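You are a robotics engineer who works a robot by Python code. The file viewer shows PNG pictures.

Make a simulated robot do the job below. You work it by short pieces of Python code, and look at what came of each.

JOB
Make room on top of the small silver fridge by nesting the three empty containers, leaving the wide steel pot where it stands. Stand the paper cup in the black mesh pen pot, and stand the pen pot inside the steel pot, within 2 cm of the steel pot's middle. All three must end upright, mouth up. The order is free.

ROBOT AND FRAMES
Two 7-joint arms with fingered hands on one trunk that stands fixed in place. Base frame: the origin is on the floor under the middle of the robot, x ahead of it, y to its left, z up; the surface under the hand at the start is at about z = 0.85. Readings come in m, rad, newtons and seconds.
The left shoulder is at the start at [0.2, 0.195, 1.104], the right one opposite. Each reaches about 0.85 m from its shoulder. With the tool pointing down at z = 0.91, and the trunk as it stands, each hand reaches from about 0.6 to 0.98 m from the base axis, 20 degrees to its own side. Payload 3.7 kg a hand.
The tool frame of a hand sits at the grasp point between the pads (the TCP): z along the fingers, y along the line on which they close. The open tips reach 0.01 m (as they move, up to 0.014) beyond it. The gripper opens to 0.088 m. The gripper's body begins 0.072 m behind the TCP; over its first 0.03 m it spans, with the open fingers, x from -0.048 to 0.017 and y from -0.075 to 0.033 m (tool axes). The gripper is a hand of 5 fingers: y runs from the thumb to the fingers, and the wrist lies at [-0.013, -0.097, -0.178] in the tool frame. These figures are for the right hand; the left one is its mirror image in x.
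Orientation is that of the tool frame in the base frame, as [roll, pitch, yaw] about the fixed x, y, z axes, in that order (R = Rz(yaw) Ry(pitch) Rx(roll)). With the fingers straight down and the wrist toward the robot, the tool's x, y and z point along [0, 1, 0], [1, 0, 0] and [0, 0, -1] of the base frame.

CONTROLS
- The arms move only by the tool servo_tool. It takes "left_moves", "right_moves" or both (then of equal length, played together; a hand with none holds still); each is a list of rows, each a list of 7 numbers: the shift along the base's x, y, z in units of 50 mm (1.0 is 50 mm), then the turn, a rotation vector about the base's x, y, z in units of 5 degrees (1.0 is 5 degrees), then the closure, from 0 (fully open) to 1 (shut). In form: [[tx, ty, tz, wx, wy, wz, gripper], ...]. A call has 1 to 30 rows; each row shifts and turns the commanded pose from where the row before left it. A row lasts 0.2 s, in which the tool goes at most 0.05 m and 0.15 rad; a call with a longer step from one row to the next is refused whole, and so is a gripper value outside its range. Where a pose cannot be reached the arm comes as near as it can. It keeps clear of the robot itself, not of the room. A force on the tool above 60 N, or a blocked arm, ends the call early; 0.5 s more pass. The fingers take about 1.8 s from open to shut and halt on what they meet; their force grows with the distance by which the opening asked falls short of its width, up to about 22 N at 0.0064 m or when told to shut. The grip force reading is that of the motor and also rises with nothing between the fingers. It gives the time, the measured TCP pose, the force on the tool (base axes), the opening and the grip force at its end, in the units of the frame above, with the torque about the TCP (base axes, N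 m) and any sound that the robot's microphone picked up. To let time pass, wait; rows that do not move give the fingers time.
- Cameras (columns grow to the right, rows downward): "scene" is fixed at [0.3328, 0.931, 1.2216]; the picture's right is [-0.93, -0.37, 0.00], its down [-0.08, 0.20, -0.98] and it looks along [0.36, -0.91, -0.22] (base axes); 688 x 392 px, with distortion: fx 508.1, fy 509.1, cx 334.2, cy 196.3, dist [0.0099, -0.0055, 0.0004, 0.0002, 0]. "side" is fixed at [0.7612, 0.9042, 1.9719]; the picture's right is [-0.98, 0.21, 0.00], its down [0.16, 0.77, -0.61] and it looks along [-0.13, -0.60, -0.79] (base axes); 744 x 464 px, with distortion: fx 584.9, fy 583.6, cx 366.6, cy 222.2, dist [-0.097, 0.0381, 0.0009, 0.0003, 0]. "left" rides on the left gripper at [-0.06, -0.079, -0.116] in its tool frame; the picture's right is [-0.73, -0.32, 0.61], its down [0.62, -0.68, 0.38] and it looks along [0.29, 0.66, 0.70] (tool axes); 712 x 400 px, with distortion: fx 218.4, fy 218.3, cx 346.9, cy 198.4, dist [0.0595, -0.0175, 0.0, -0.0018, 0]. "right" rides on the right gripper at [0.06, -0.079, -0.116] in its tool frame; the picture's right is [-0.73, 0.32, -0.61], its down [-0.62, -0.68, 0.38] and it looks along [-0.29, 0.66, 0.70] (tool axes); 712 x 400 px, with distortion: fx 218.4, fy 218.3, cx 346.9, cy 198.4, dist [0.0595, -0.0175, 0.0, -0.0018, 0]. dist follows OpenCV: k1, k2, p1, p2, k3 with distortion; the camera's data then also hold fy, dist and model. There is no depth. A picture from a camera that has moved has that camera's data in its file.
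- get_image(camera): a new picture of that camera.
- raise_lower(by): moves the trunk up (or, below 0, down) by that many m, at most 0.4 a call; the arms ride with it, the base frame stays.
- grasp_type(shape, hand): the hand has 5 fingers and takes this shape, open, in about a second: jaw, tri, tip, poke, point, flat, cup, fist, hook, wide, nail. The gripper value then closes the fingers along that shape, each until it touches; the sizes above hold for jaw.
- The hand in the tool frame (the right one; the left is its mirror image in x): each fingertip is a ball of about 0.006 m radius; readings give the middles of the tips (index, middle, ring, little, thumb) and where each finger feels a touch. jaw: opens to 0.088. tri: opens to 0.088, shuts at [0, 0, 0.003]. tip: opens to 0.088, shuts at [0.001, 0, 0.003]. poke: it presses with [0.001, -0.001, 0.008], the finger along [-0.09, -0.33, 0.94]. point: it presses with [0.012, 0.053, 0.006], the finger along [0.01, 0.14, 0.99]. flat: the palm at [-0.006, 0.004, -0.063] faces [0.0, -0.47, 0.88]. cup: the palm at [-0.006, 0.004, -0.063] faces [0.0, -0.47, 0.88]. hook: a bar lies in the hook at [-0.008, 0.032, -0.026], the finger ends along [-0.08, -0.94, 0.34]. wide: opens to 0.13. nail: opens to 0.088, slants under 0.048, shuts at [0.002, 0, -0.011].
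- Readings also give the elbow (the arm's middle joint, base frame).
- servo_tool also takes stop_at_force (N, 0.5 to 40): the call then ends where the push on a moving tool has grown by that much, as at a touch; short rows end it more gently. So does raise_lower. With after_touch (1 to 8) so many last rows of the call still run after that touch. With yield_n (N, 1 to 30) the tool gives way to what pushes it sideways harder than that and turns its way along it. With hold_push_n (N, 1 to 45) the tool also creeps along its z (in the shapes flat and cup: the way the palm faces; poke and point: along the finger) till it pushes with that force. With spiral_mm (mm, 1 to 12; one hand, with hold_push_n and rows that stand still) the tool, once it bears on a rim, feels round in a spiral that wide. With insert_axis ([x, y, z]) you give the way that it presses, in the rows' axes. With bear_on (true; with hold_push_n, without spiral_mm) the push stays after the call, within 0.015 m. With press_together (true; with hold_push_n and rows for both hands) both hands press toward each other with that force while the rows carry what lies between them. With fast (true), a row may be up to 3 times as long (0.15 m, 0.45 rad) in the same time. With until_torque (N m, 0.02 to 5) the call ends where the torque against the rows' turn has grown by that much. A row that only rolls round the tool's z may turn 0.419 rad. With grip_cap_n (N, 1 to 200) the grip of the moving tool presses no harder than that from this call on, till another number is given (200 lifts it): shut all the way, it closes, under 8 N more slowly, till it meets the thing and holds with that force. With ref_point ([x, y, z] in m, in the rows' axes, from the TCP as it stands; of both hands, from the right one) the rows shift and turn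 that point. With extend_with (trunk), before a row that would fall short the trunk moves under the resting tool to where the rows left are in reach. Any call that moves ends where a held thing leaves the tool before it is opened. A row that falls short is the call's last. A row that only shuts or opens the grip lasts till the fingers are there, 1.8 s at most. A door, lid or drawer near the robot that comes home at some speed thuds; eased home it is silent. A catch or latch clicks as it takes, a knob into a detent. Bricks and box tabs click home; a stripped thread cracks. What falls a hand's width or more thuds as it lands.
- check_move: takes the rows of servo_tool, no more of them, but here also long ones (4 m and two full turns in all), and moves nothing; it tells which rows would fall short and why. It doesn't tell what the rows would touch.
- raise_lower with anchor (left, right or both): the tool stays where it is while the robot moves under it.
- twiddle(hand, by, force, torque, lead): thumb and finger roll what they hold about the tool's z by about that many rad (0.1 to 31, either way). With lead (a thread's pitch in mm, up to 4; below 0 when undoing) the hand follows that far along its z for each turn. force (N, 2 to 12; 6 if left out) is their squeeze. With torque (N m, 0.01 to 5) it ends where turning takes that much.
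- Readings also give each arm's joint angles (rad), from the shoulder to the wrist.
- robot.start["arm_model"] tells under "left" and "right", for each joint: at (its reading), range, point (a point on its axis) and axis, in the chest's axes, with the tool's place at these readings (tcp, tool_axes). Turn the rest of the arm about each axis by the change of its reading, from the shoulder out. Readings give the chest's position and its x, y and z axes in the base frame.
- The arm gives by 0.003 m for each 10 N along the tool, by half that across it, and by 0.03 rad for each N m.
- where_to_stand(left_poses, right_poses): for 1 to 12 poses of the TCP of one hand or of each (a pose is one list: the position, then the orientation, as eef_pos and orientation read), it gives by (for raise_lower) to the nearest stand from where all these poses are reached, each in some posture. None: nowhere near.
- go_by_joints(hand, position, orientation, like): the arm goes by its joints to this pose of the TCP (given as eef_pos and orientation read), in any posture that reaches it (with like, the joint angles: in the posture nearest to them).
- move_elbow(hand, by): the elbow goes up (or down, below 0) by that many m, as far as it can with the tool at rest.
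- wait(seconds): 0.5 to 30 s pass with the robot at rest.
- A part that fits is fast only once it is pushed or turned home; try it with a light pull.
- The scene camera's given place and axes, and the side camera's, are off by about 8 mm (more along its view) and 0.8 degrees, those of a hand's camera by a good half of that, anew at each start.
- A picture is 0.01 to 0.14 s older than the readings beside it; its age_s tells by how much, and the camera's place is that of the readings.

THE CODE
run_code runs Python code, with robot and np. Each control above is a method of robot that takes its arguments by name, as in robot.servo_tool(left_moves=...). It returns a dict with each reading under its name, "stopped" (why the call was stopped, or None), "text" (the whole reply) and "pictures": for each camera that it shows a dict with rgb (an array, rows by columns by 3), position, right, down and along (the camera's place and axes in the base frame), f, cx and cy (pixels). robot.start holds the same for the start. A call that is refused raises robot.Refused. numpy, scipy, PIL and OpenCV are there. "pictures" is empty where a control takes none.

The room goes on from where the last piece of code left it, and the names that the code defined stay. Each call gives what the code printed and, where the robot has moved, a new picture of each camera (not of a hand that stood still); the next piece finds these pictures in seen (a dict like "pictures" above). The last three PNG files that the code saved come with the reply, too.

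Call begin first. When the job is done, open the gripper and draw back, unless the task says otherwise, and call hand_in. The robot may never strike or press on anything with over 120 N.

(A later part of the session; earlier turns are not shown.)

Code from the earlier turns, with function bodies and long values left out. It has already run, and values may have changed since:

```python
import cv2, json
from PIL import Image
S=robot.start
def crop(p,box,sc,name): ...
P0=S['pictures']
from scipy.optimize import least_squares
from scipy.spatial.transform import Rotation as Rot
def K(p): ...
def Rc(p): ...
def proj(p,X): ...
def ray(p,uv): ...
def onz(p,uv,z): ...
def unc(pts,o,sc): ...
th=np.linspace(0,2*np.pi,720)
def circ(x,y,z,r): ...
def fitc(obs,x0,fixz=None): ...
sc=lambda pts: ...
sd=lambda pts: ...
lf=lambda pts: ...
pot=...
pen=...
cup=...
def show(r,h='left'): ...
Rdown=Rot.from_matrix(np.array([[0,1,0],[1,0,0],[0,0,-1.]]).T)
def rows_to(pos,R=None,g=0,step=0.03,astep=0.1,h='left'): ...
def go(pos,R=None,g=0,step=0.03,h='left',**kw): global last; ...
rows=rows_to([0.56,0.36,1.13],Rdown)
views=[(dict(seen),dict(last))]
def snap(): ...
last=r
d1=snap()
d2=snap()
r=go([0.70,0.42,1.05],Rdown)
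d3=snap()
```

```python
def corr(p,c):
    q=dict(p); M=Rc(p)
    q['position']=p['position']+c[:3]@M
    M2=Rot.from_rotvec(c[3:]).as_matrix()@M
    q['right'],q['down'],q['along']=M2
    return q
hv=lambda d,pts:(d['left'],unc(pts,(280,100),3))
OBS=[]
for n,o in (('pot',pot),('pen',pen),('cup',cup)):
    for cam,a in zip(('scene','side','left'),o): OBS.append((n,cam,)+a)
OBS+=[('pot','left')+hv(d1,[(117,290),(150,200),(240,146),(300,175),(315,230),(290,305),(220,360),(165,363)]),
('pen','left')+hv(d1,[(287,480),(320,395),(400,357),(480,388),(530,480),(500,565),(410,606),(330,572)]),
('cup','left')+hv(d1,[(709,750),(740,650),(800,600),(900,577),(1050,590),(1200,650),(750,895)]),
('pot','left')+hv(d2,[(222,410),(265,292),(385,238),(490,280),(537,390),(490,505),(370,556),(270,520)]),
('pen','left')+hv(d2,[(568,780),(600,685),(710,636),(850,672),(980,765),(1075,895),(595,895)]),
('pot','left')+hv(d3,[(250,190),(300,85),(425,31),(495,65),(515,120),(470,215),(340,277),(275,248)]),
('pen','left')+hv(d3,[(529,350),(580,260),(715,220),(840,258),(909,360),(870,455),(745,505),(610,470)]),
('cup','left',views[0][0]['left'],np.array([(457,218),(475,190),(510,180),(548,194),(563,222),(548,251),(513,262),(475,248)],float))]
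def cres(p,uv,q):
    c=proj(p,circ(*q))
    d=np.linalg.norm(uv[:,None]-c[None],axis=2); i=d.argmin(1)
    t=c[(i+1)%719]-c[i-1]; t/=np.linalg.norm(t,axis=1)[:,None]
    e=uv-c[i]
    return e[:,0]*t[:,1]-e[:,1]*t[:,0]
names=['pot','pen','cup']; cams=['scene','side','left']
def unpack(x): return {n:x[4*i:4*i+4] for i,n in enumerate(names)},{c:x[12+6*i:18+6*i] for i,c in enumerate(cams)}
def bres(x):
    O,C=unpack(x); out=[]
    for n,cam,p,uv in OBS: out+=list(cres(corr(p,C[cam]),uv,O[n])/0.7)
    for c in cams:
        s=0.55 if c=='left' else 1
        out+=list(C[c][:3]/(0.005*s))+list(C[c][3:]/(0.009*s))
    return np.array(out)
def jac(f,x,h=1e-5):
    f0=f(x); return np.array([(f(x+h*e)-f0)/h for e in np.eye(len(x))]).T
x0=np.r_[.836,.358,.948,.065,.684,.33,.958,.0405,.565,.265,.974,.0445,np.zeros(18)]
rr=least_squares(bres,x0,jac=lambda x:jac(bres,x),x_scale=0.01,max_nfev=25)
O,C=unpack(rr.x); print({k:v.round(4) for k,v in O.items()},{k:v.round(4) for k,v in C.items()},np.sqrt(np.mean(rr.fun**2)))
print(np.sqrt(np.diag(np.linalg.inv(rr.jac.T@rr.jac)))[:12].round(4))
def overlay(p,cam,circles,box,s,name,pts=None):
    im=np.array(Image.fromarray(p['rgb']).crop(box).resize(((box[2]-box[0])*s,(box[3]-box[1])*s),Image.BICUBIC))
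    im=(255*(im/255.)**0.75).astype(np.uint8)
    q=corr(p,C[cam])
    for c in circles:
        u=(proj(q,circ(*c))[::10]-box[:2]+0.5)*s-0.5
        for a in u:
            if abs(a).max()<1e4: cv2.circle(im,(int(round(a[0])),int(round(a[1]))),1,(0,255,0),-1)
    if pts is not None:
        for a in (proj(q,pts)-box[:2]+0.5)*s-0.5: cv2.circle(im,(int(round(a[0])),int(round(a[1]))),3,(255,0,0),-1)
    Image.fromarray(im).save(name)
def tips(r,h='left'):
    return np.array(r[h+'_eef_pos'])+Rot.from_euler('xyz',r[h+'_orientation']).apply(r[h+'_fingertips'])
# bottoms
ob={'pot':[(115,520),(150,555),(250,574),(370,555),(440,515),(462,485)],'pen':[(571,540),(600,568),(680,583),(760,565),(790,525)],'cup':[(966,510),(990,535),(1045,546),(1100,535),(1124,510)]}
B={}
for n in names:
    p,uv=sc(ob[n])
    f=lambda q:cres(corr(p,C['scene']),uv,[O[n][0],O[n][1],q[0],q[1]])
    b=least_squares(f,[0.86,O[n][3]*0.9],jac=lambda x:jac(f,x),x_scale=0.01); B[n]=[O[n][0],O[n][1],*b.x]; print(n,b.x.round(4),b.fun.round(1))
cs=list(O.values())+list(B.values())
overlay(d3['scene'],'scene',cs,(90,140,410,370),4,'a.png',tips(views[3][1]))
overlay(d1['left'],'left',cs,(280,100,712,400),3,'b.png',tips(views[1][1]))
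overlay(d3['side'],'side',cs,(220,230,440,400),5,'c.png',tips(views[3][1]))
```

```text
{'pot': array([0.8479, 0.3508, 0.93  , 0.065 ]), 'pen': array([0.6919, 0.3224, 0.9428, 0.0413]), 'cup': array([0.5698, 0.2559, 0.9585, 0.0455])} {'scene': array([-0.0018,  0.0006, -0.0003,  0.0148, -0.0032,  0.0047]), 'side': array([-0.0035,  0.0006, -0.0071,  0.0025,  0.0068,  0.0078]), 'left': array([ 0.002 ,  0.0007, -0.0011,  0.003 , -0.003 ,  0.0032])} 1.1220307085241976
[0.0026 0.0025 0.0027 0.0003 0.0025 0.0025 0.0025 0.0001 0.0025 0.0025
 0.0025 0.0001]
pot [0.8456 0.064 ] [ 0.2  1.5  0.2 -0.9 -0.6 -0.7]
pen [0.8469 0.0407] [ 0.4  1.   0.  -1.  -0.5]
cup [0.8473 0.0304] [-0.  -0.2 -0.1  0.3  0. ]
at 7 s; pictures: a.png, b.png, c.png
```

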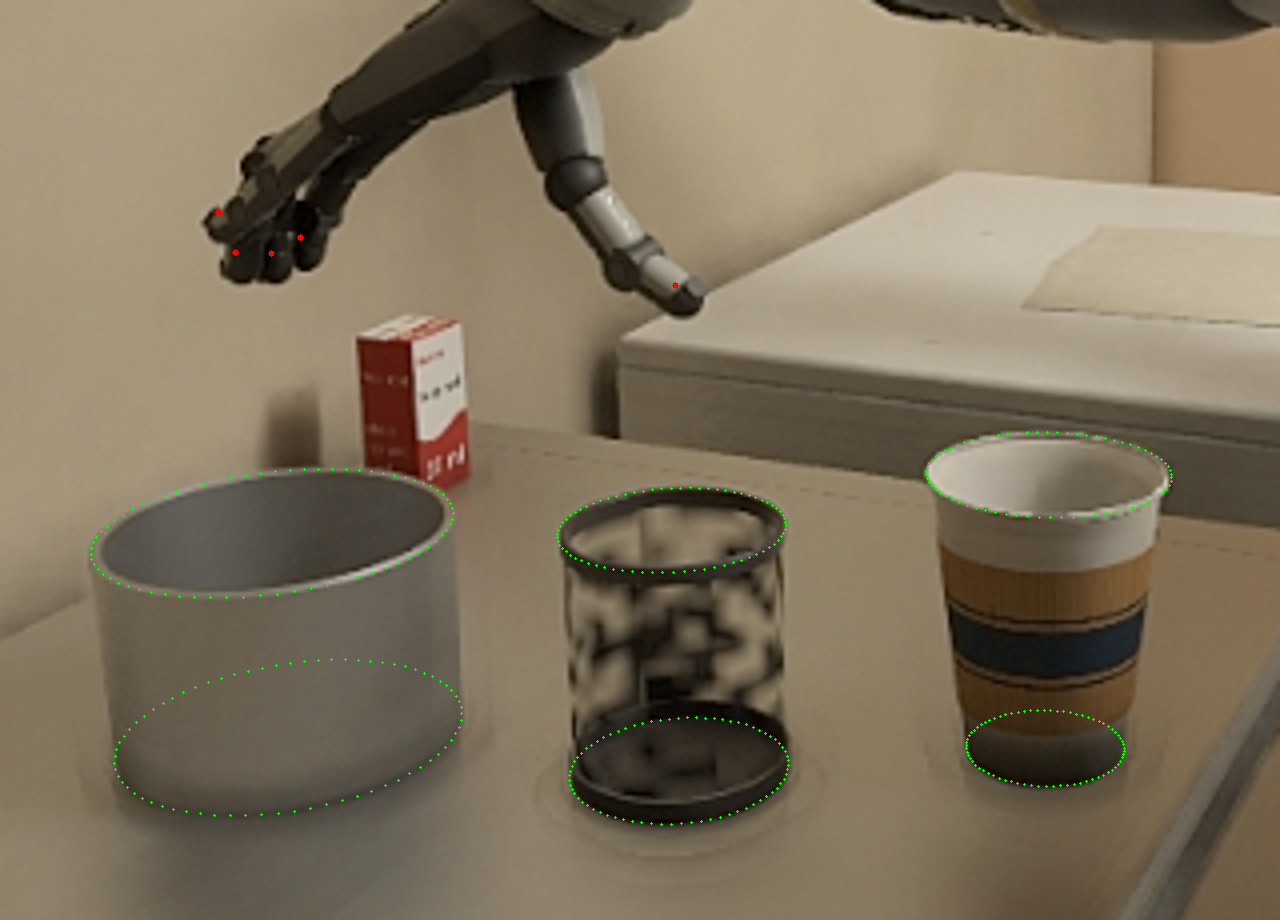

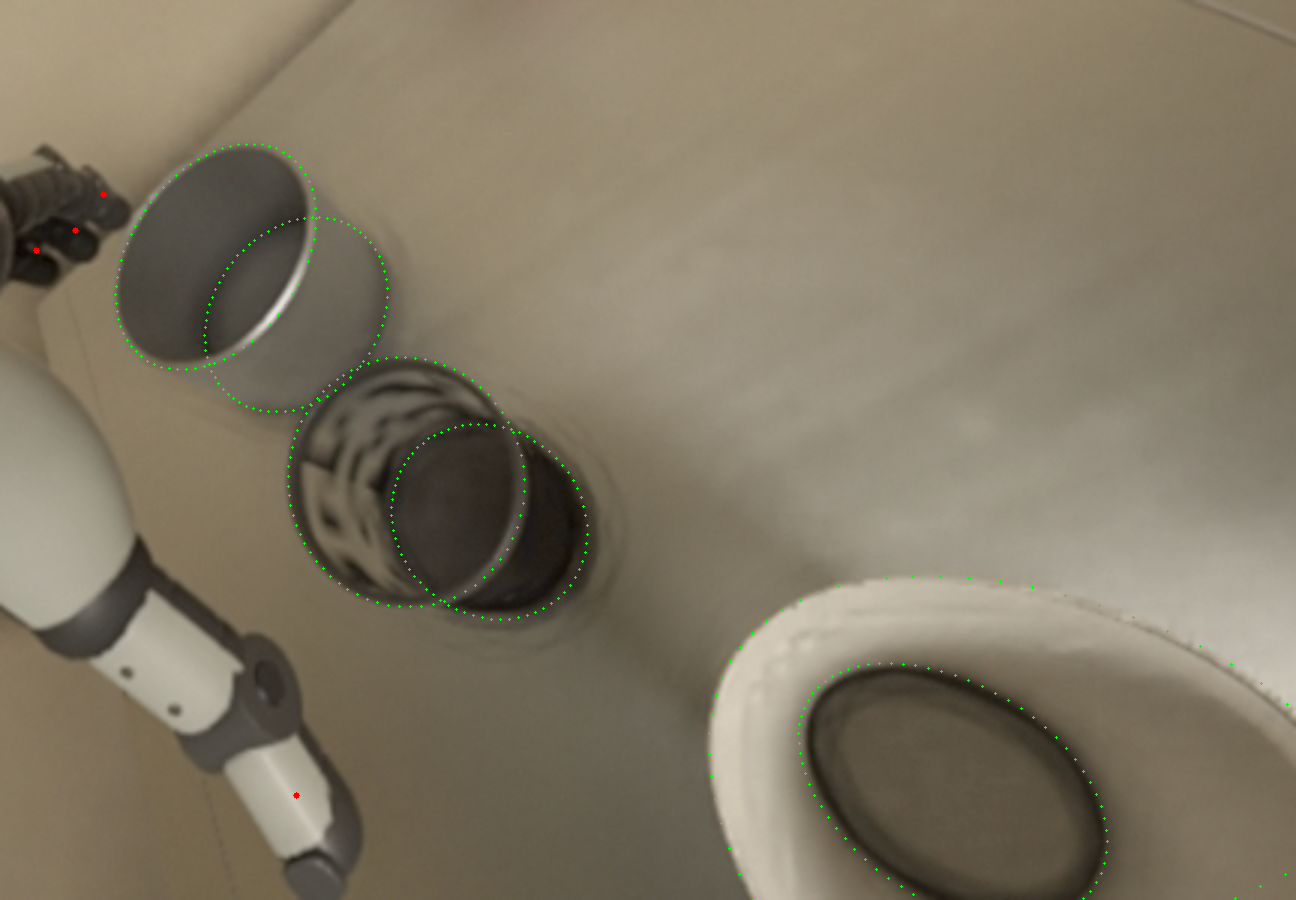

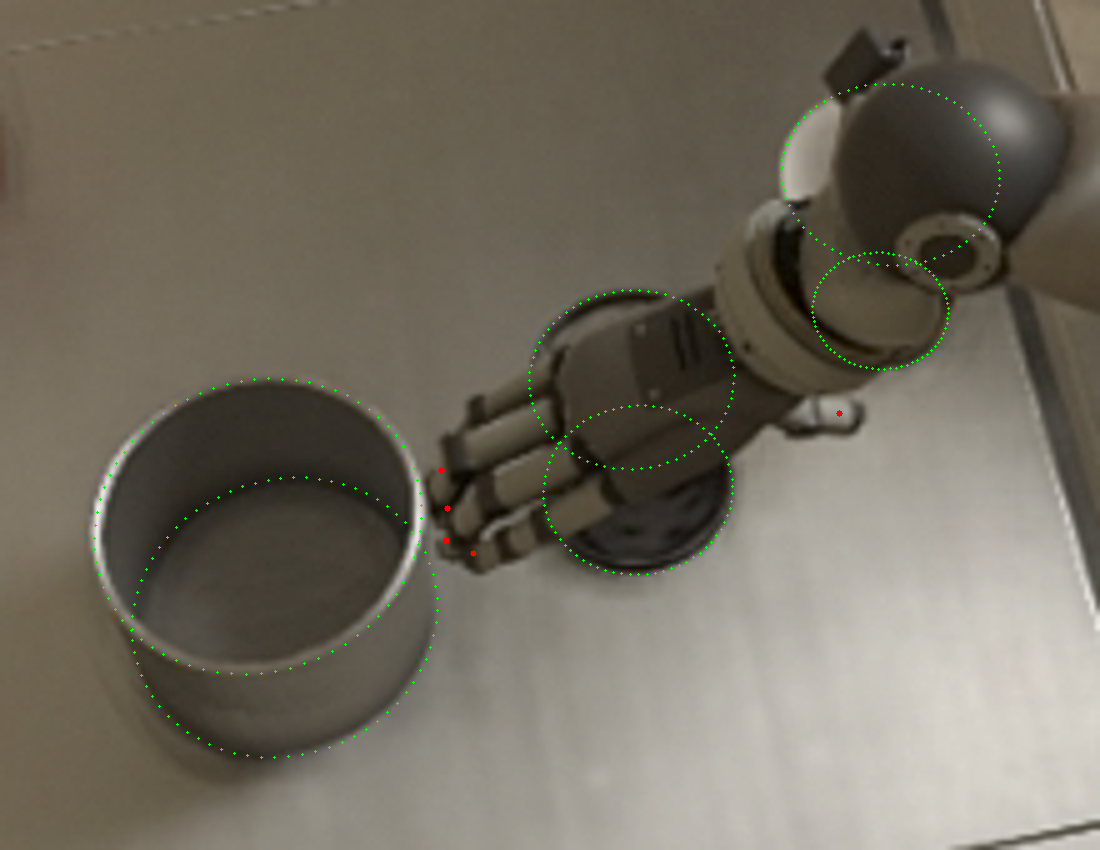

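```python
def grip(g,n=2,**kw):
    global last
    last=robot.servo_tool(left_moves=[[0,0,0,0,0,0,g]]*n,**kw); return last
r=go([0.692,0.319,1.02],Rdown,g=0)
for g in (0.38,0.3,0.17):
    r=grip(g); print(g,r['left_opening'],r['left_fingertips'])
r=go([0.692,0.319,0.975],Rdown,g=0.17,step=0.012,stop_at_force=3); show(r)
d=snap()
overlay(d['scene'],'scene',cs,(90,140,410,370),4,'a.png',tips(last))
overlay(d['left'],'left',cs,(200,100,632,400),3,'b.png',tips(last))
```

```text
0.38 0.0796 [[-0.0044, 0.0471, 0.0029], [0.0086, 0.0456, 0.0031], [0.0226, 0.0461, -0.0002], [0.0357, 0.0464, -0.0152], [0.0003, -0.0471, 0.0026]]
0.3 0.0885 [[-0.0052, 0.0477, 0.0028], [0.009, 0.0522, 0.0022], [0.0234, 0.0523, -0.0009], [0.0369, 0.0482, -0.0151], [0.0, -0.051, 0.0009]]
0.17 0.1025 [[-0.0046, 0.0599, -0.0013], [0.0087, 0.0599, -0.0037], [0.0228, 0.0595, -0.0059], [0.036, 0.0569, -0.0232], [0.0, -0.0612, -0.0042]]
stopped None
time_s 19.0
left_eef_pos [0.6911, 0.3189, 0.9755]
left_orientation [3.142, -0.003, 1.567]
left_contact_force [0.5, 0.2, 0.1]
left_moment [0.0, 0.01, 0.0]
left_opening 0.1025
left_grasp_force 0.2
left_fingertips [[-0.0046, 0.0599, -0.0013], [0.0087, 0.0599, -0.0037], [0.0228, 0.0595, -0.0059], [0.036, 0.0569, -0.0232], [0.0, -0.0612, -0.0042]]
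left_joint angles [-0.496, 1.946, 1.059, 1.908, 1.302, -1.014, 0.794]
left_elbow [0.3342, 0.4949, 1.1691]
at 19 s; pictures: scene, left, side, a.png, b.png
```

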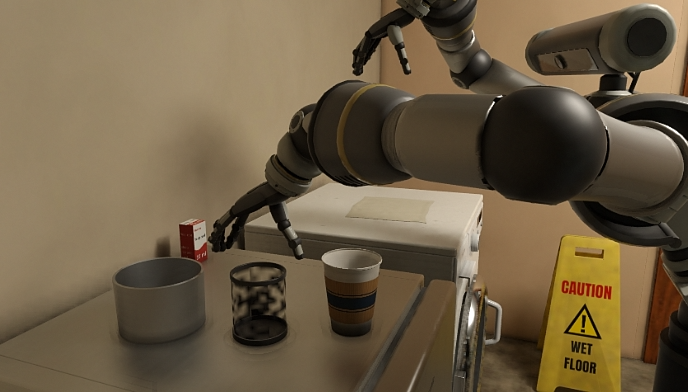

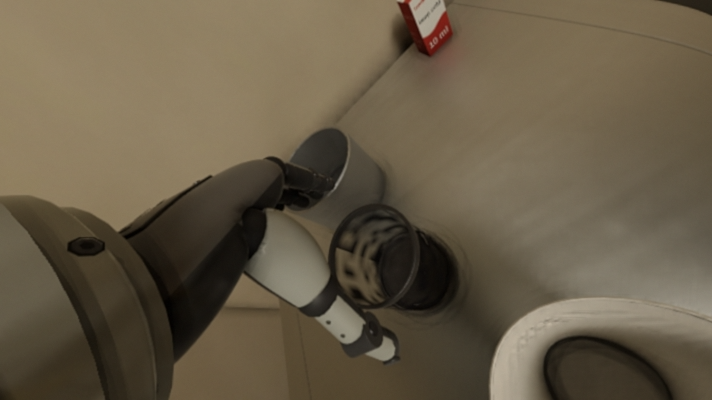

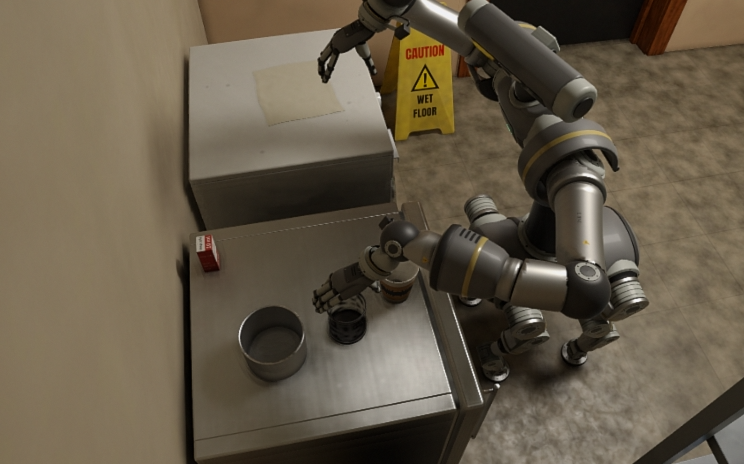

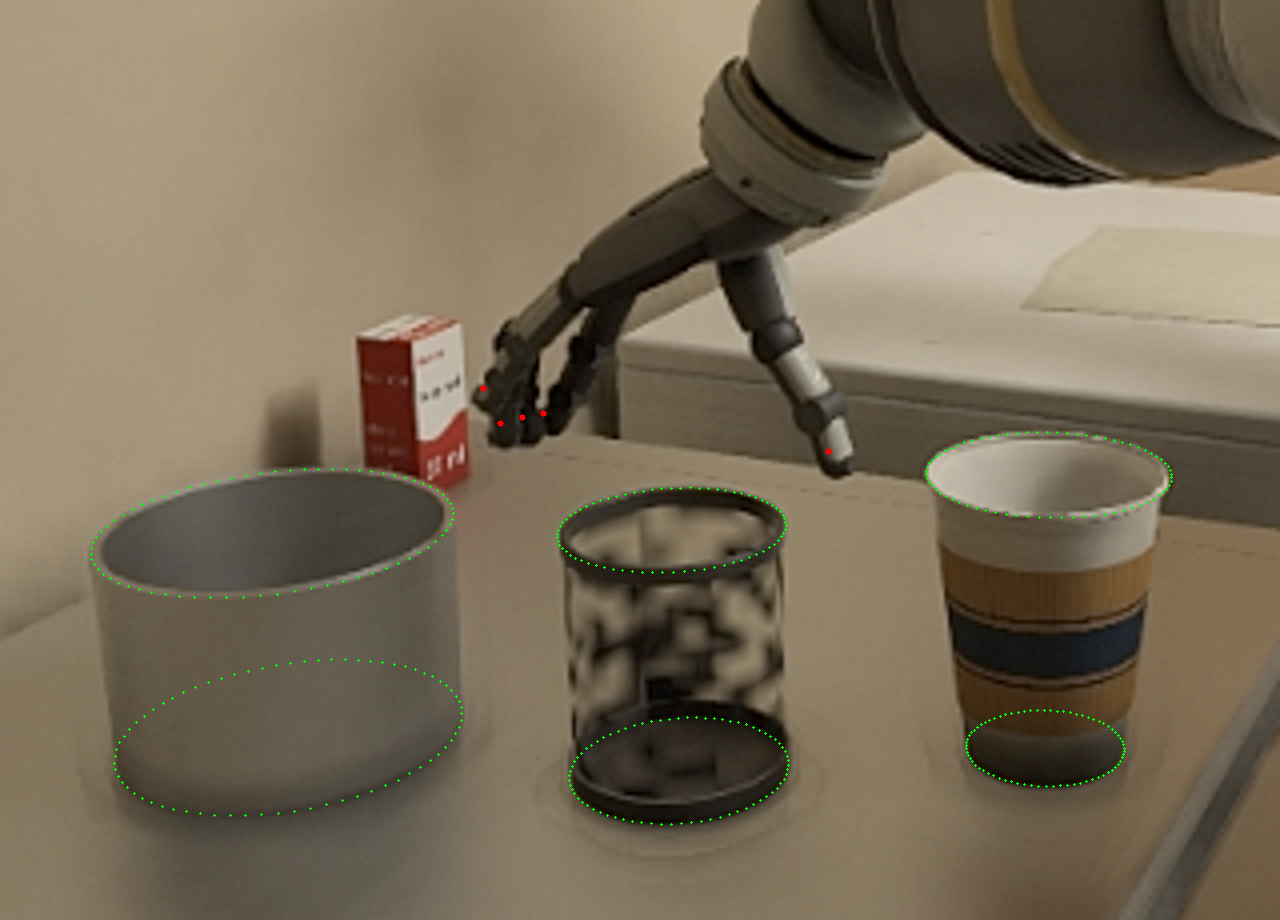

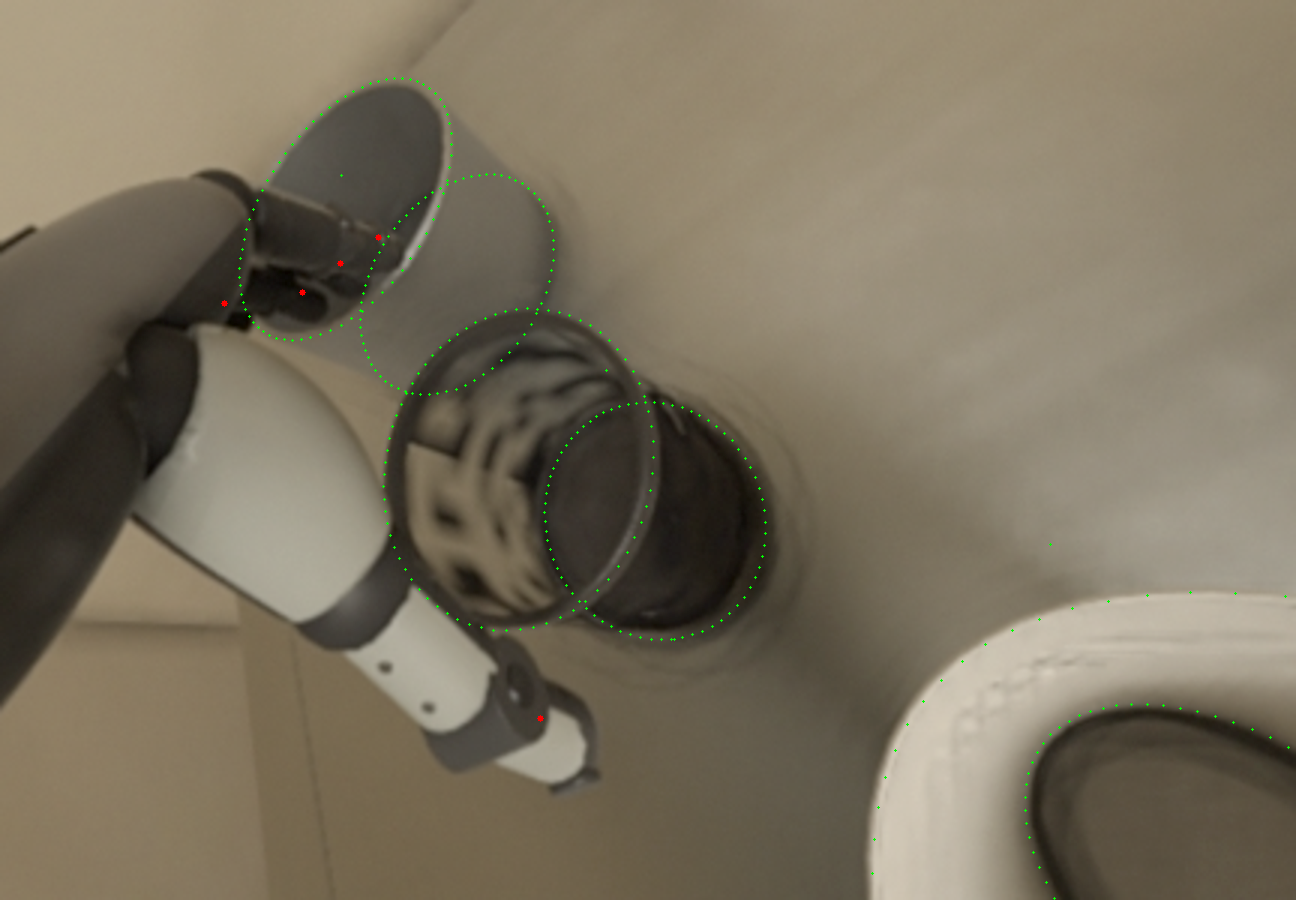

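```python
r=go([0.692,0.319,0.932],Rdown,g=0.17,step=0.01,stop_at_force=3); show(r)
d=snap()
overlay(d['scene'],'scene',cs,(90,140,410,370),4,'a.png',tips(last))
if r['stopped'] is None:
    r=grip(1.0,n=3,grip_cap_n=7); print(r['text'])
    d=snap()
    overlay(d['scene'],'scene',cs,(90,140,410,370),4,'b.png',tips(last))
    overlay(d['left'],'left',cs,(200,100,632,400),3,'c.png',tips(last))
```

```text
stopped None
time_s 21.1
left_eef_pos [0.6931, 0.3189, 0.9321]
left_orientation [3.137, -0.002, 1.575]
left_contact_force [-0.4, 0.1, 0.4]
left_moment [-0.02, -0.05, -0.01]
left_opening 0.1025
left_grasp_force 0.1
left_fingertips [[-0.0046, 0.0599, -0.0013], [0.0087, 0.0599, -0.0037], [0.0228, 0.0595, -0.0059], [0.036, 0.0569, -0.0232], [0.0, -0.0612, -0.0042]]
left_joint angles [-0.564, 1.95, 1.005, 1.916, 1.203, -0.927, 0.871]
left_elbow [0.3354, 0.4947, 1.1573]
time_s: 23.0
left_eef_pos: [0.6928, 0.3189, 0.9325]
left_orientation: [3.137, -0.002, 1.575]
left_contact_force: [0.2, 0.4, 0.3]
left_mean force: [0.11, 0.09, 0.05]
left_moment: [-0.02, 0.02, 0.0]
left_opening: 0.0839
left_grasp_force: 6.8
left_shape: wide
left_fingertips: [[-0.0049, 0.0456, 0.003], [0.0085, 0.0403, 0.0031], [0.0231, 0.0391, -0.0001], [0.0357, 0.0392, -0.012], [0.0005, -0.0523, 0.0002]]
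left_touch: [[-0.0046, 0.0345, -0.0169], [0.0077, 0.0361, 0.0029], -, -, [-0.0006, -0.0428, -0.0165]]
left_joint angles: [-0.564, 1.95, 1.005, 1.916, 1.204, -0.927, 0.871]
left_elbow: [0.3359, 0.4941, 1.1588]
right_eef_pos: [0.6179, -0.0337, 1.2365]
right_orientation: [3.141, -0.002, 1.57]
right_contact_force: [0.3, 0.1, -0.2]
right_mean force: [0.0, -0.23, 0.03]
right_moment: [0.02, 0.0, 0.03]
right_opening: 0.0878
right_grasp_force: 0.0
right_shape: jaw
right_fingertips: [[0.0055, 0.0484, 0.0022], [-0.009, 0.0501, 0.0032], [-0.0224, 0.0495, -0.0004], [-0.0357, 0.0487, -0.0159], [-0.0002, -0.05, 0.0009]]
right_joint angles: [2.517, 0.405, -1.1, 1.688, -1.752, 1.965, -1.944]
right_elbow: [0.4832, -0.3026, 1.2448]
left joints allow a turn about the tool's z of: [3.316, -2.443]
trunk travel left (down, up): [-0.13, 0.286]
chest position: [0.1823, 0.0014, 1.1154]
chest axes: [[0.8615, 0.0, -0.5077], [0.0, 1.0, 0.0], [0.5077, 0.0, 0.8615]]
at 23 s; pictures: scene, left, side, a.png, b.png, c.png
```

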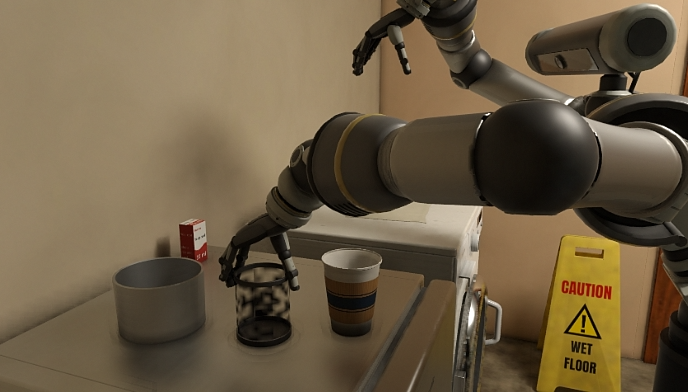

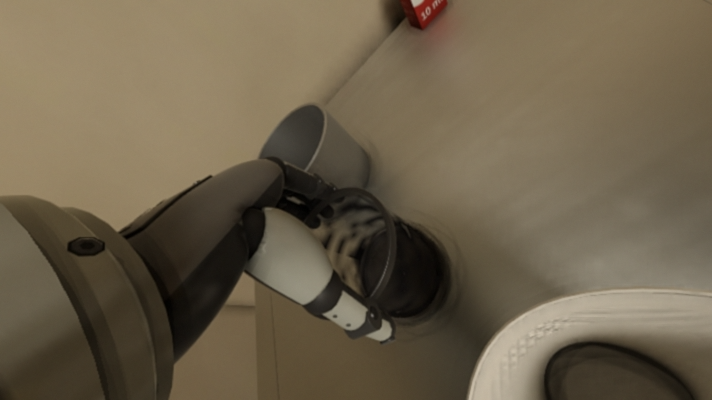

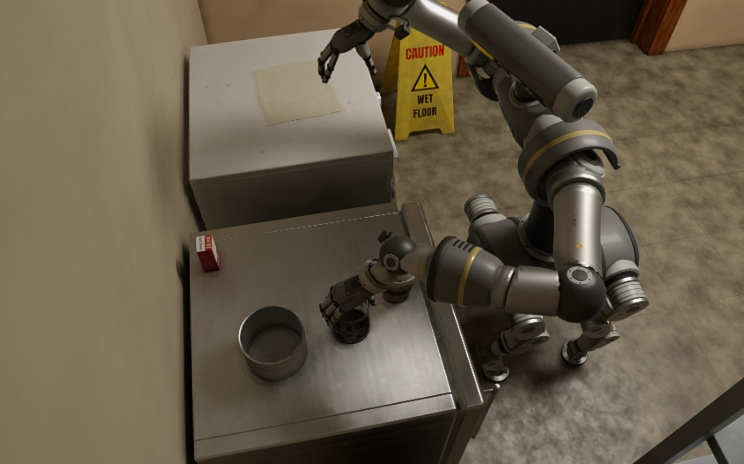

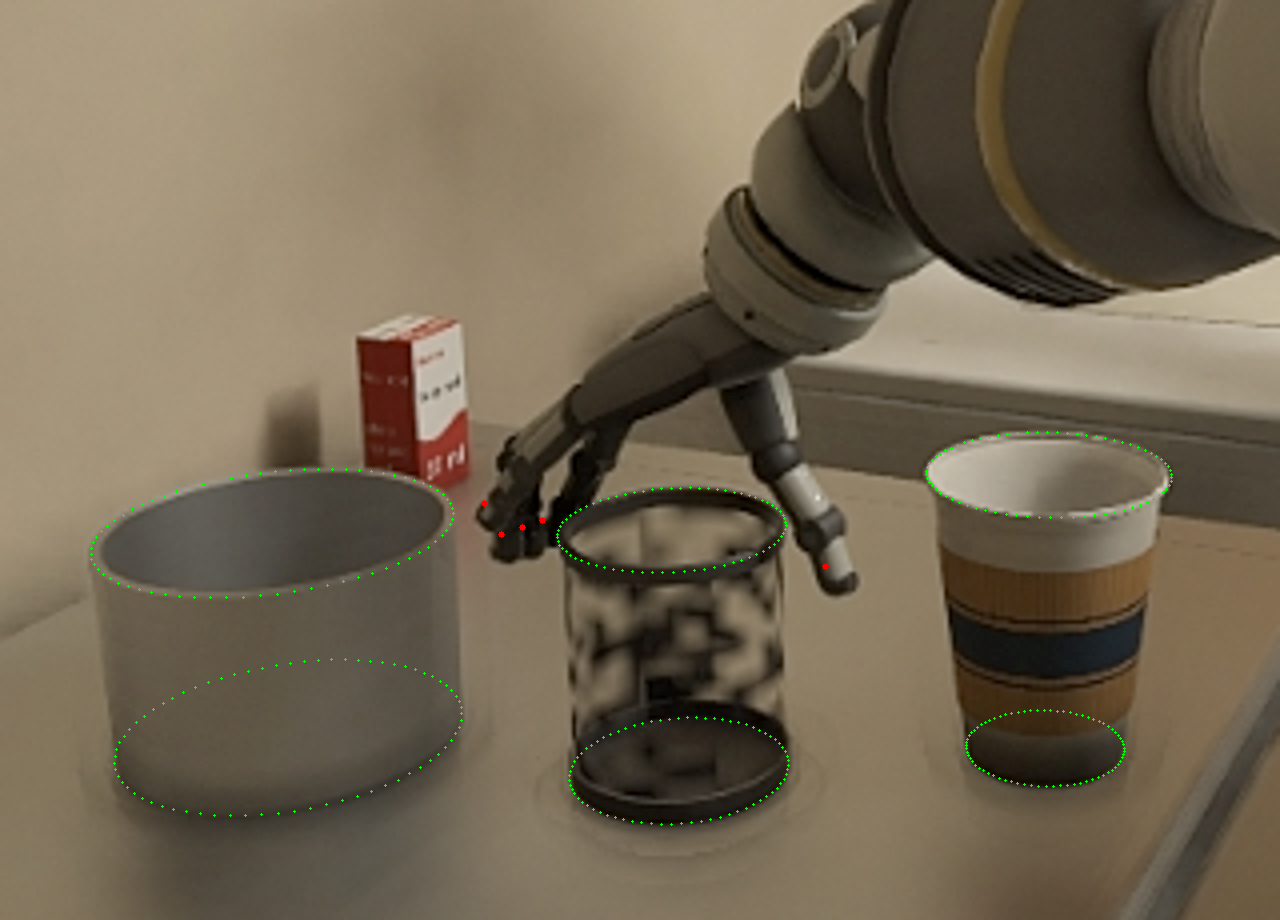

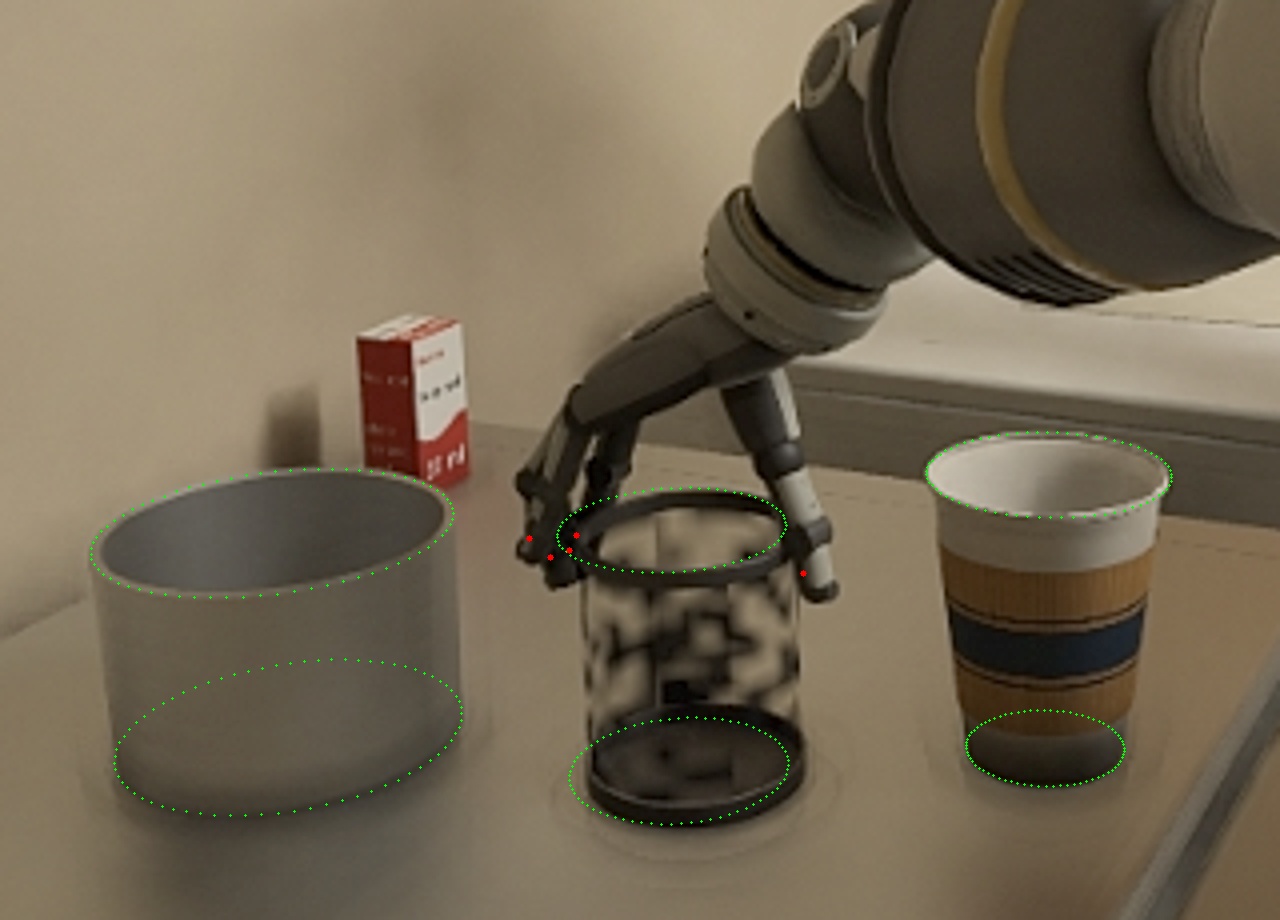

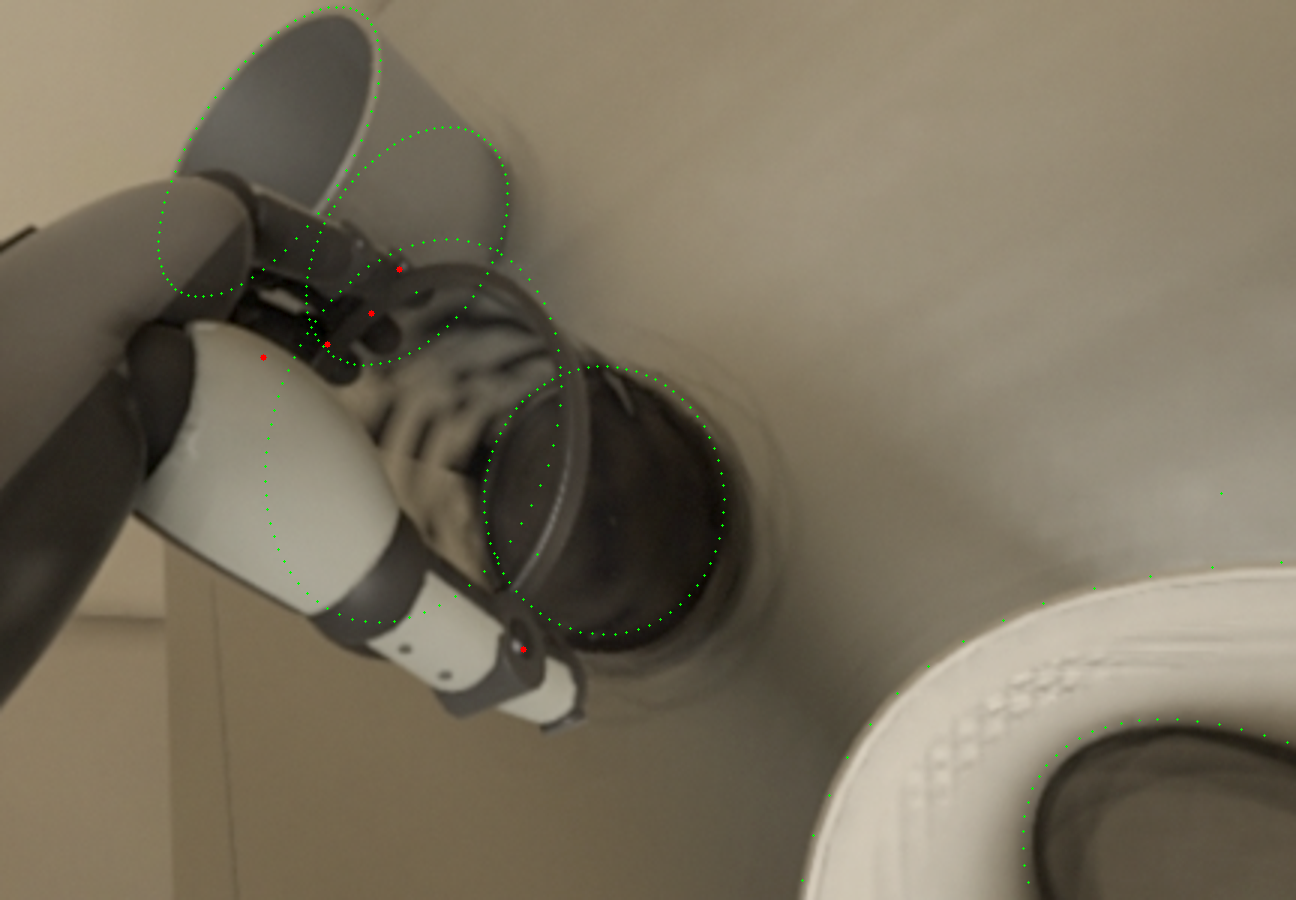

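```python
p=np.array(last['left_eef_pos'])
r=go(p+[0,0,0.015],None,g=1,step=0.004); 
r=robot.wait(seconds=1.0); last=r; show(r); print(r.get('left_mean force'))
d=snap()
overlay(d['scene'],'scene',cs,(90,140,410,370),4,'a.png',tips(last))
overlay(d['left'],'left',cs,(200,100,632,400),3,'b.png',tips(last))
```

```text
stopped None
time_s 25.3
left_eef_pos [0.6926, 0.3184, 0.9468]
left_orientation [3.138, -0.001, 1.575]
left_contact_force [-0.5, -0.5, -1.1]
left_moment [-0.02, -0.02, 0.01]
left_opening 0.0751
left_grasp_force 7.3
left_fingertips [[-0.0042, 0.0432, 0.0043], [0.0101, 0.0395, 0.0029], [0.0227, 0.0383, -0.0005], [0.0359, 0.0392, -0.0116], [0.0006, -0.0498, 0.001]]
left_joint angles [-0.532, 1.951, 1.014, 1.913, 1.237, -0.955, 0.852]
left_elbow [0.3355, 0.4913, 1.1607]
left_touch [[-0.0049, 0.0326, -0.0155], [0.0081, 0.0345, 0.0025], None, None, [0.0008, -0.0442, -0.0133]]
[0.02, 0.0, -0.99]
at 25 s; pictures: scene, left, side, a.png, b.png
```

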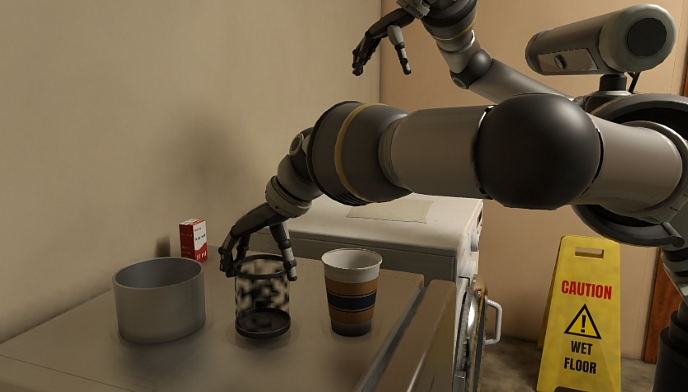

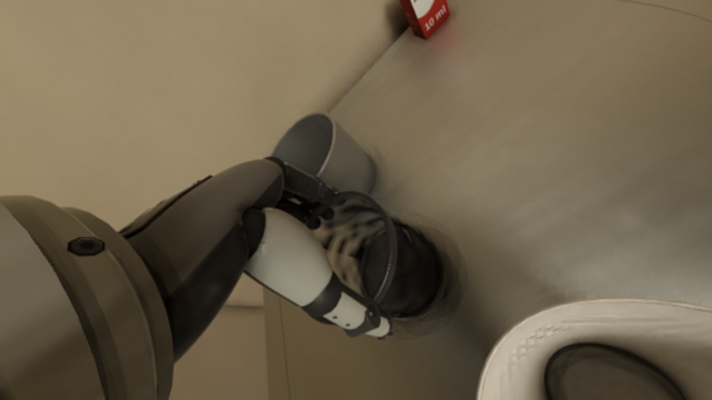

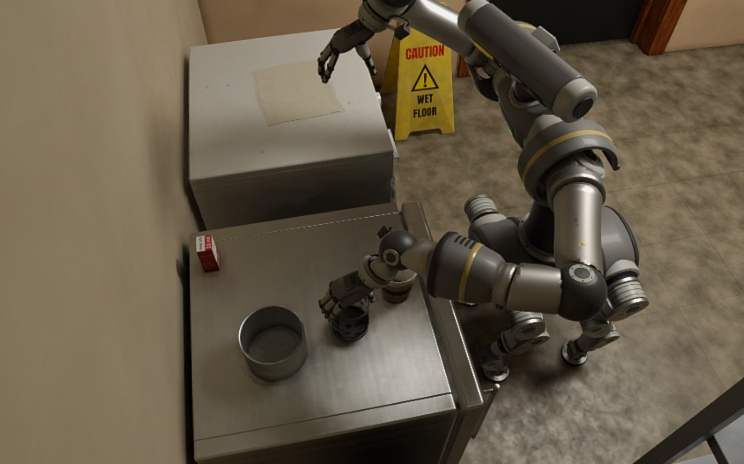

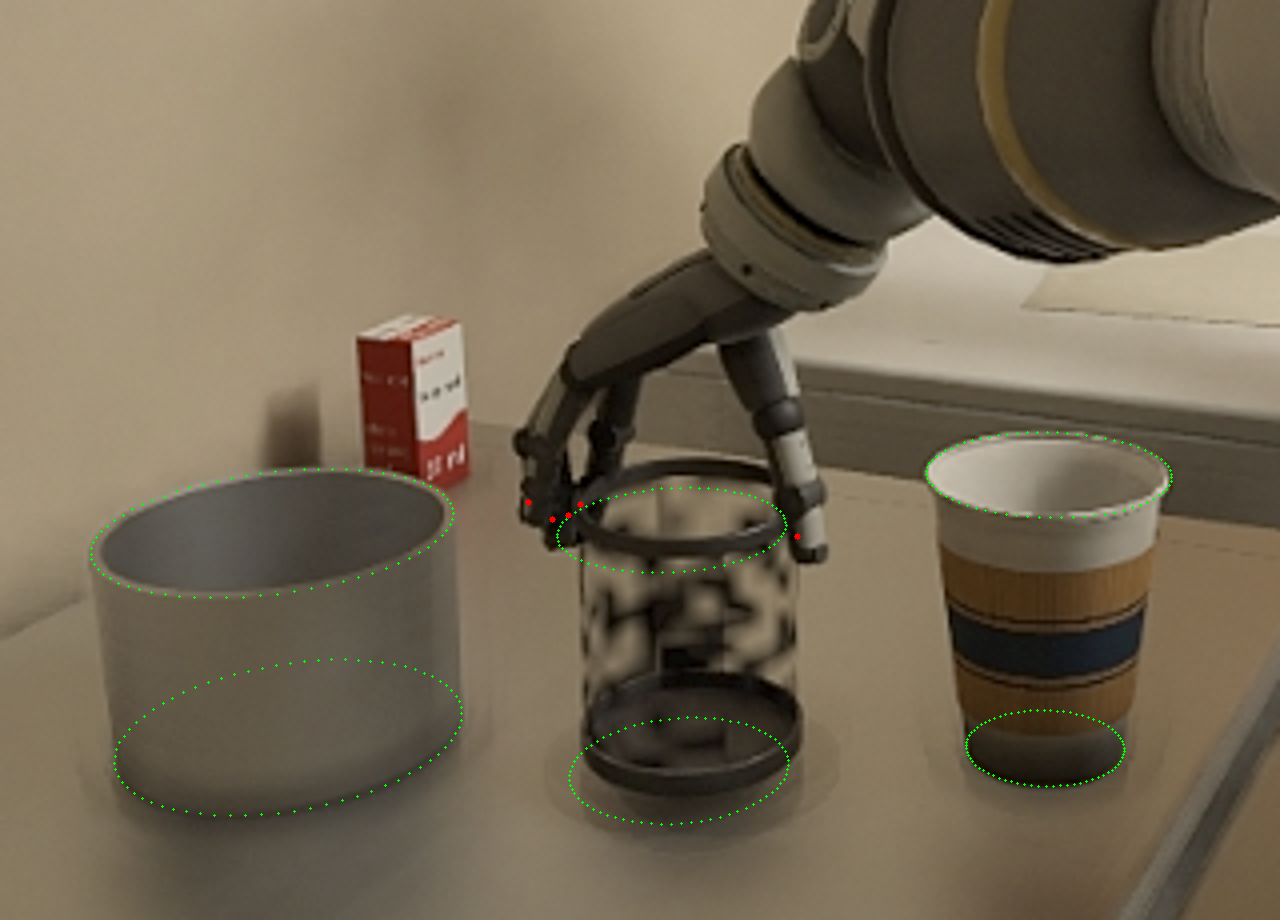

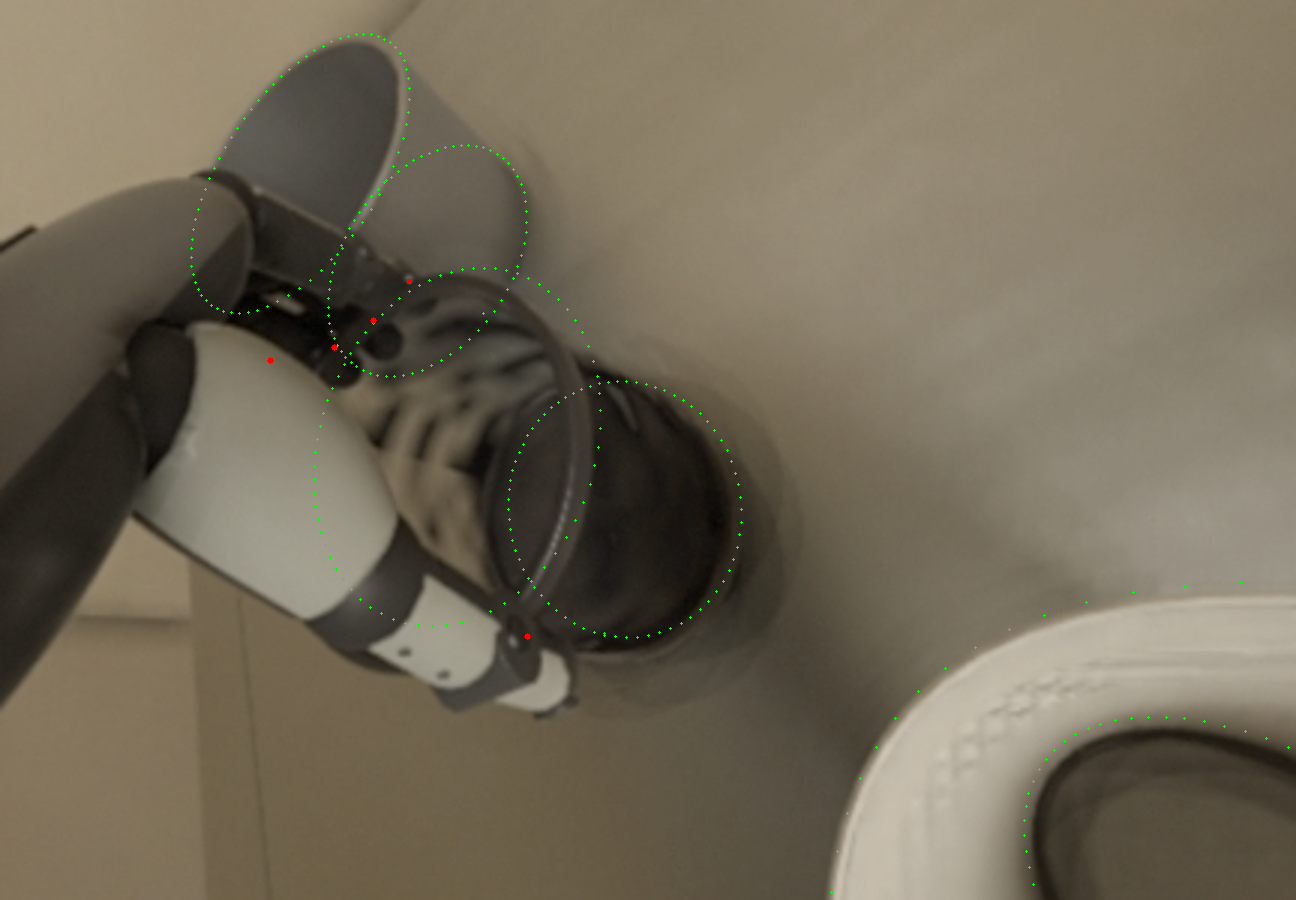

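```python
t0=np.array(last['left_touch'][4]); 
r=robot.wait(seconds=2.0); last=r; print(r['left_opening'],r['left_touch'],r['left_mean force'])
if r['left_touch'][4] is not None and abs(r['left_touch'][4][2]-t0[2])<0.003:
    p=np.array(last['left_eef_pos'])
    r=go([p[0],p[1],1.045],Rdown,g=1,step=0.01); print(r['stopped'],r['left_opening'],r['left_touch'])
    if r['stopped'] is None:
        r=go([0.853,0.348,1.045],Rdown,g=1,step=0.012); 
        r=robot.wait(seconds=0.5); last=r; show(r)
d=snap()
p=np.array(last['left_eef_pos'])
held=[[p[0]-0.0055,p[1]+0.003,p[2]+0.008,0.0413],[p[0]-0.0055,p[1]+0.003,p[2]-0.088,0.0407]]
overlay(d['scene'],'scene',[O['pot'],B['pot']]+held,(60,140,380,370),4,'a.png',tips(last))
overlay(d['left'],'left',[O['pot'],B['pot']]+held,(200,100,632,400),3,'b.png',tips(last))
overlay(d['side'],'side',[O['pot'],B['pot']]+held,(200,230,420,400),5,'c.png',tips(last))
```

```text
0.0738 [[-0.0049, 0.0322, -0.0154], [0.008, 0.035, 0.003], None, None, [-0.0005, -0.0442, -0.0119]] [0.02, 0.06, -1.15]
None 0.0739 [[-0.005, 0.0335, -0.0146], [0.0081, 0.0348, 0.0023], None, None, [0.0012, -0.0423, -0.0112]]
stopped None
time_s 33.6
left_eef_pos [0.8532, 0.3495, 1.0452]
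left_orientation [-3.139, 0.001, 1.57]
left_contact_force [-0.2, 0.0, -1.0]
left_moment [0.01, 0.03, -0.03]
left_opening 0.0737
left_grasp_force 7.7
left_fingertips [[-0.0053, 0.0441, 0.0044], [0.0091, 0.0406, 0.0027], [0.0227, 0.0383, -0.0005], [0.0359, 0.0392, -0.0116], [0.0003, -0.0487, 0.0009]]
left_joint angles [-0.684, 2.417, 1.213, 0.962, 1.716, -1.007, 0.234]
left_elbow [0.4484, 0.3956, 1.193]
left_touch [[-0.0052, 0.0338, -0.0148], [0.0083, 0.0355, 0.0032], None, None, [0.0003, -0.0426, -0.0099]]
at 34 s; pictures: scene, left, side, a.png, b.png, c.png
```

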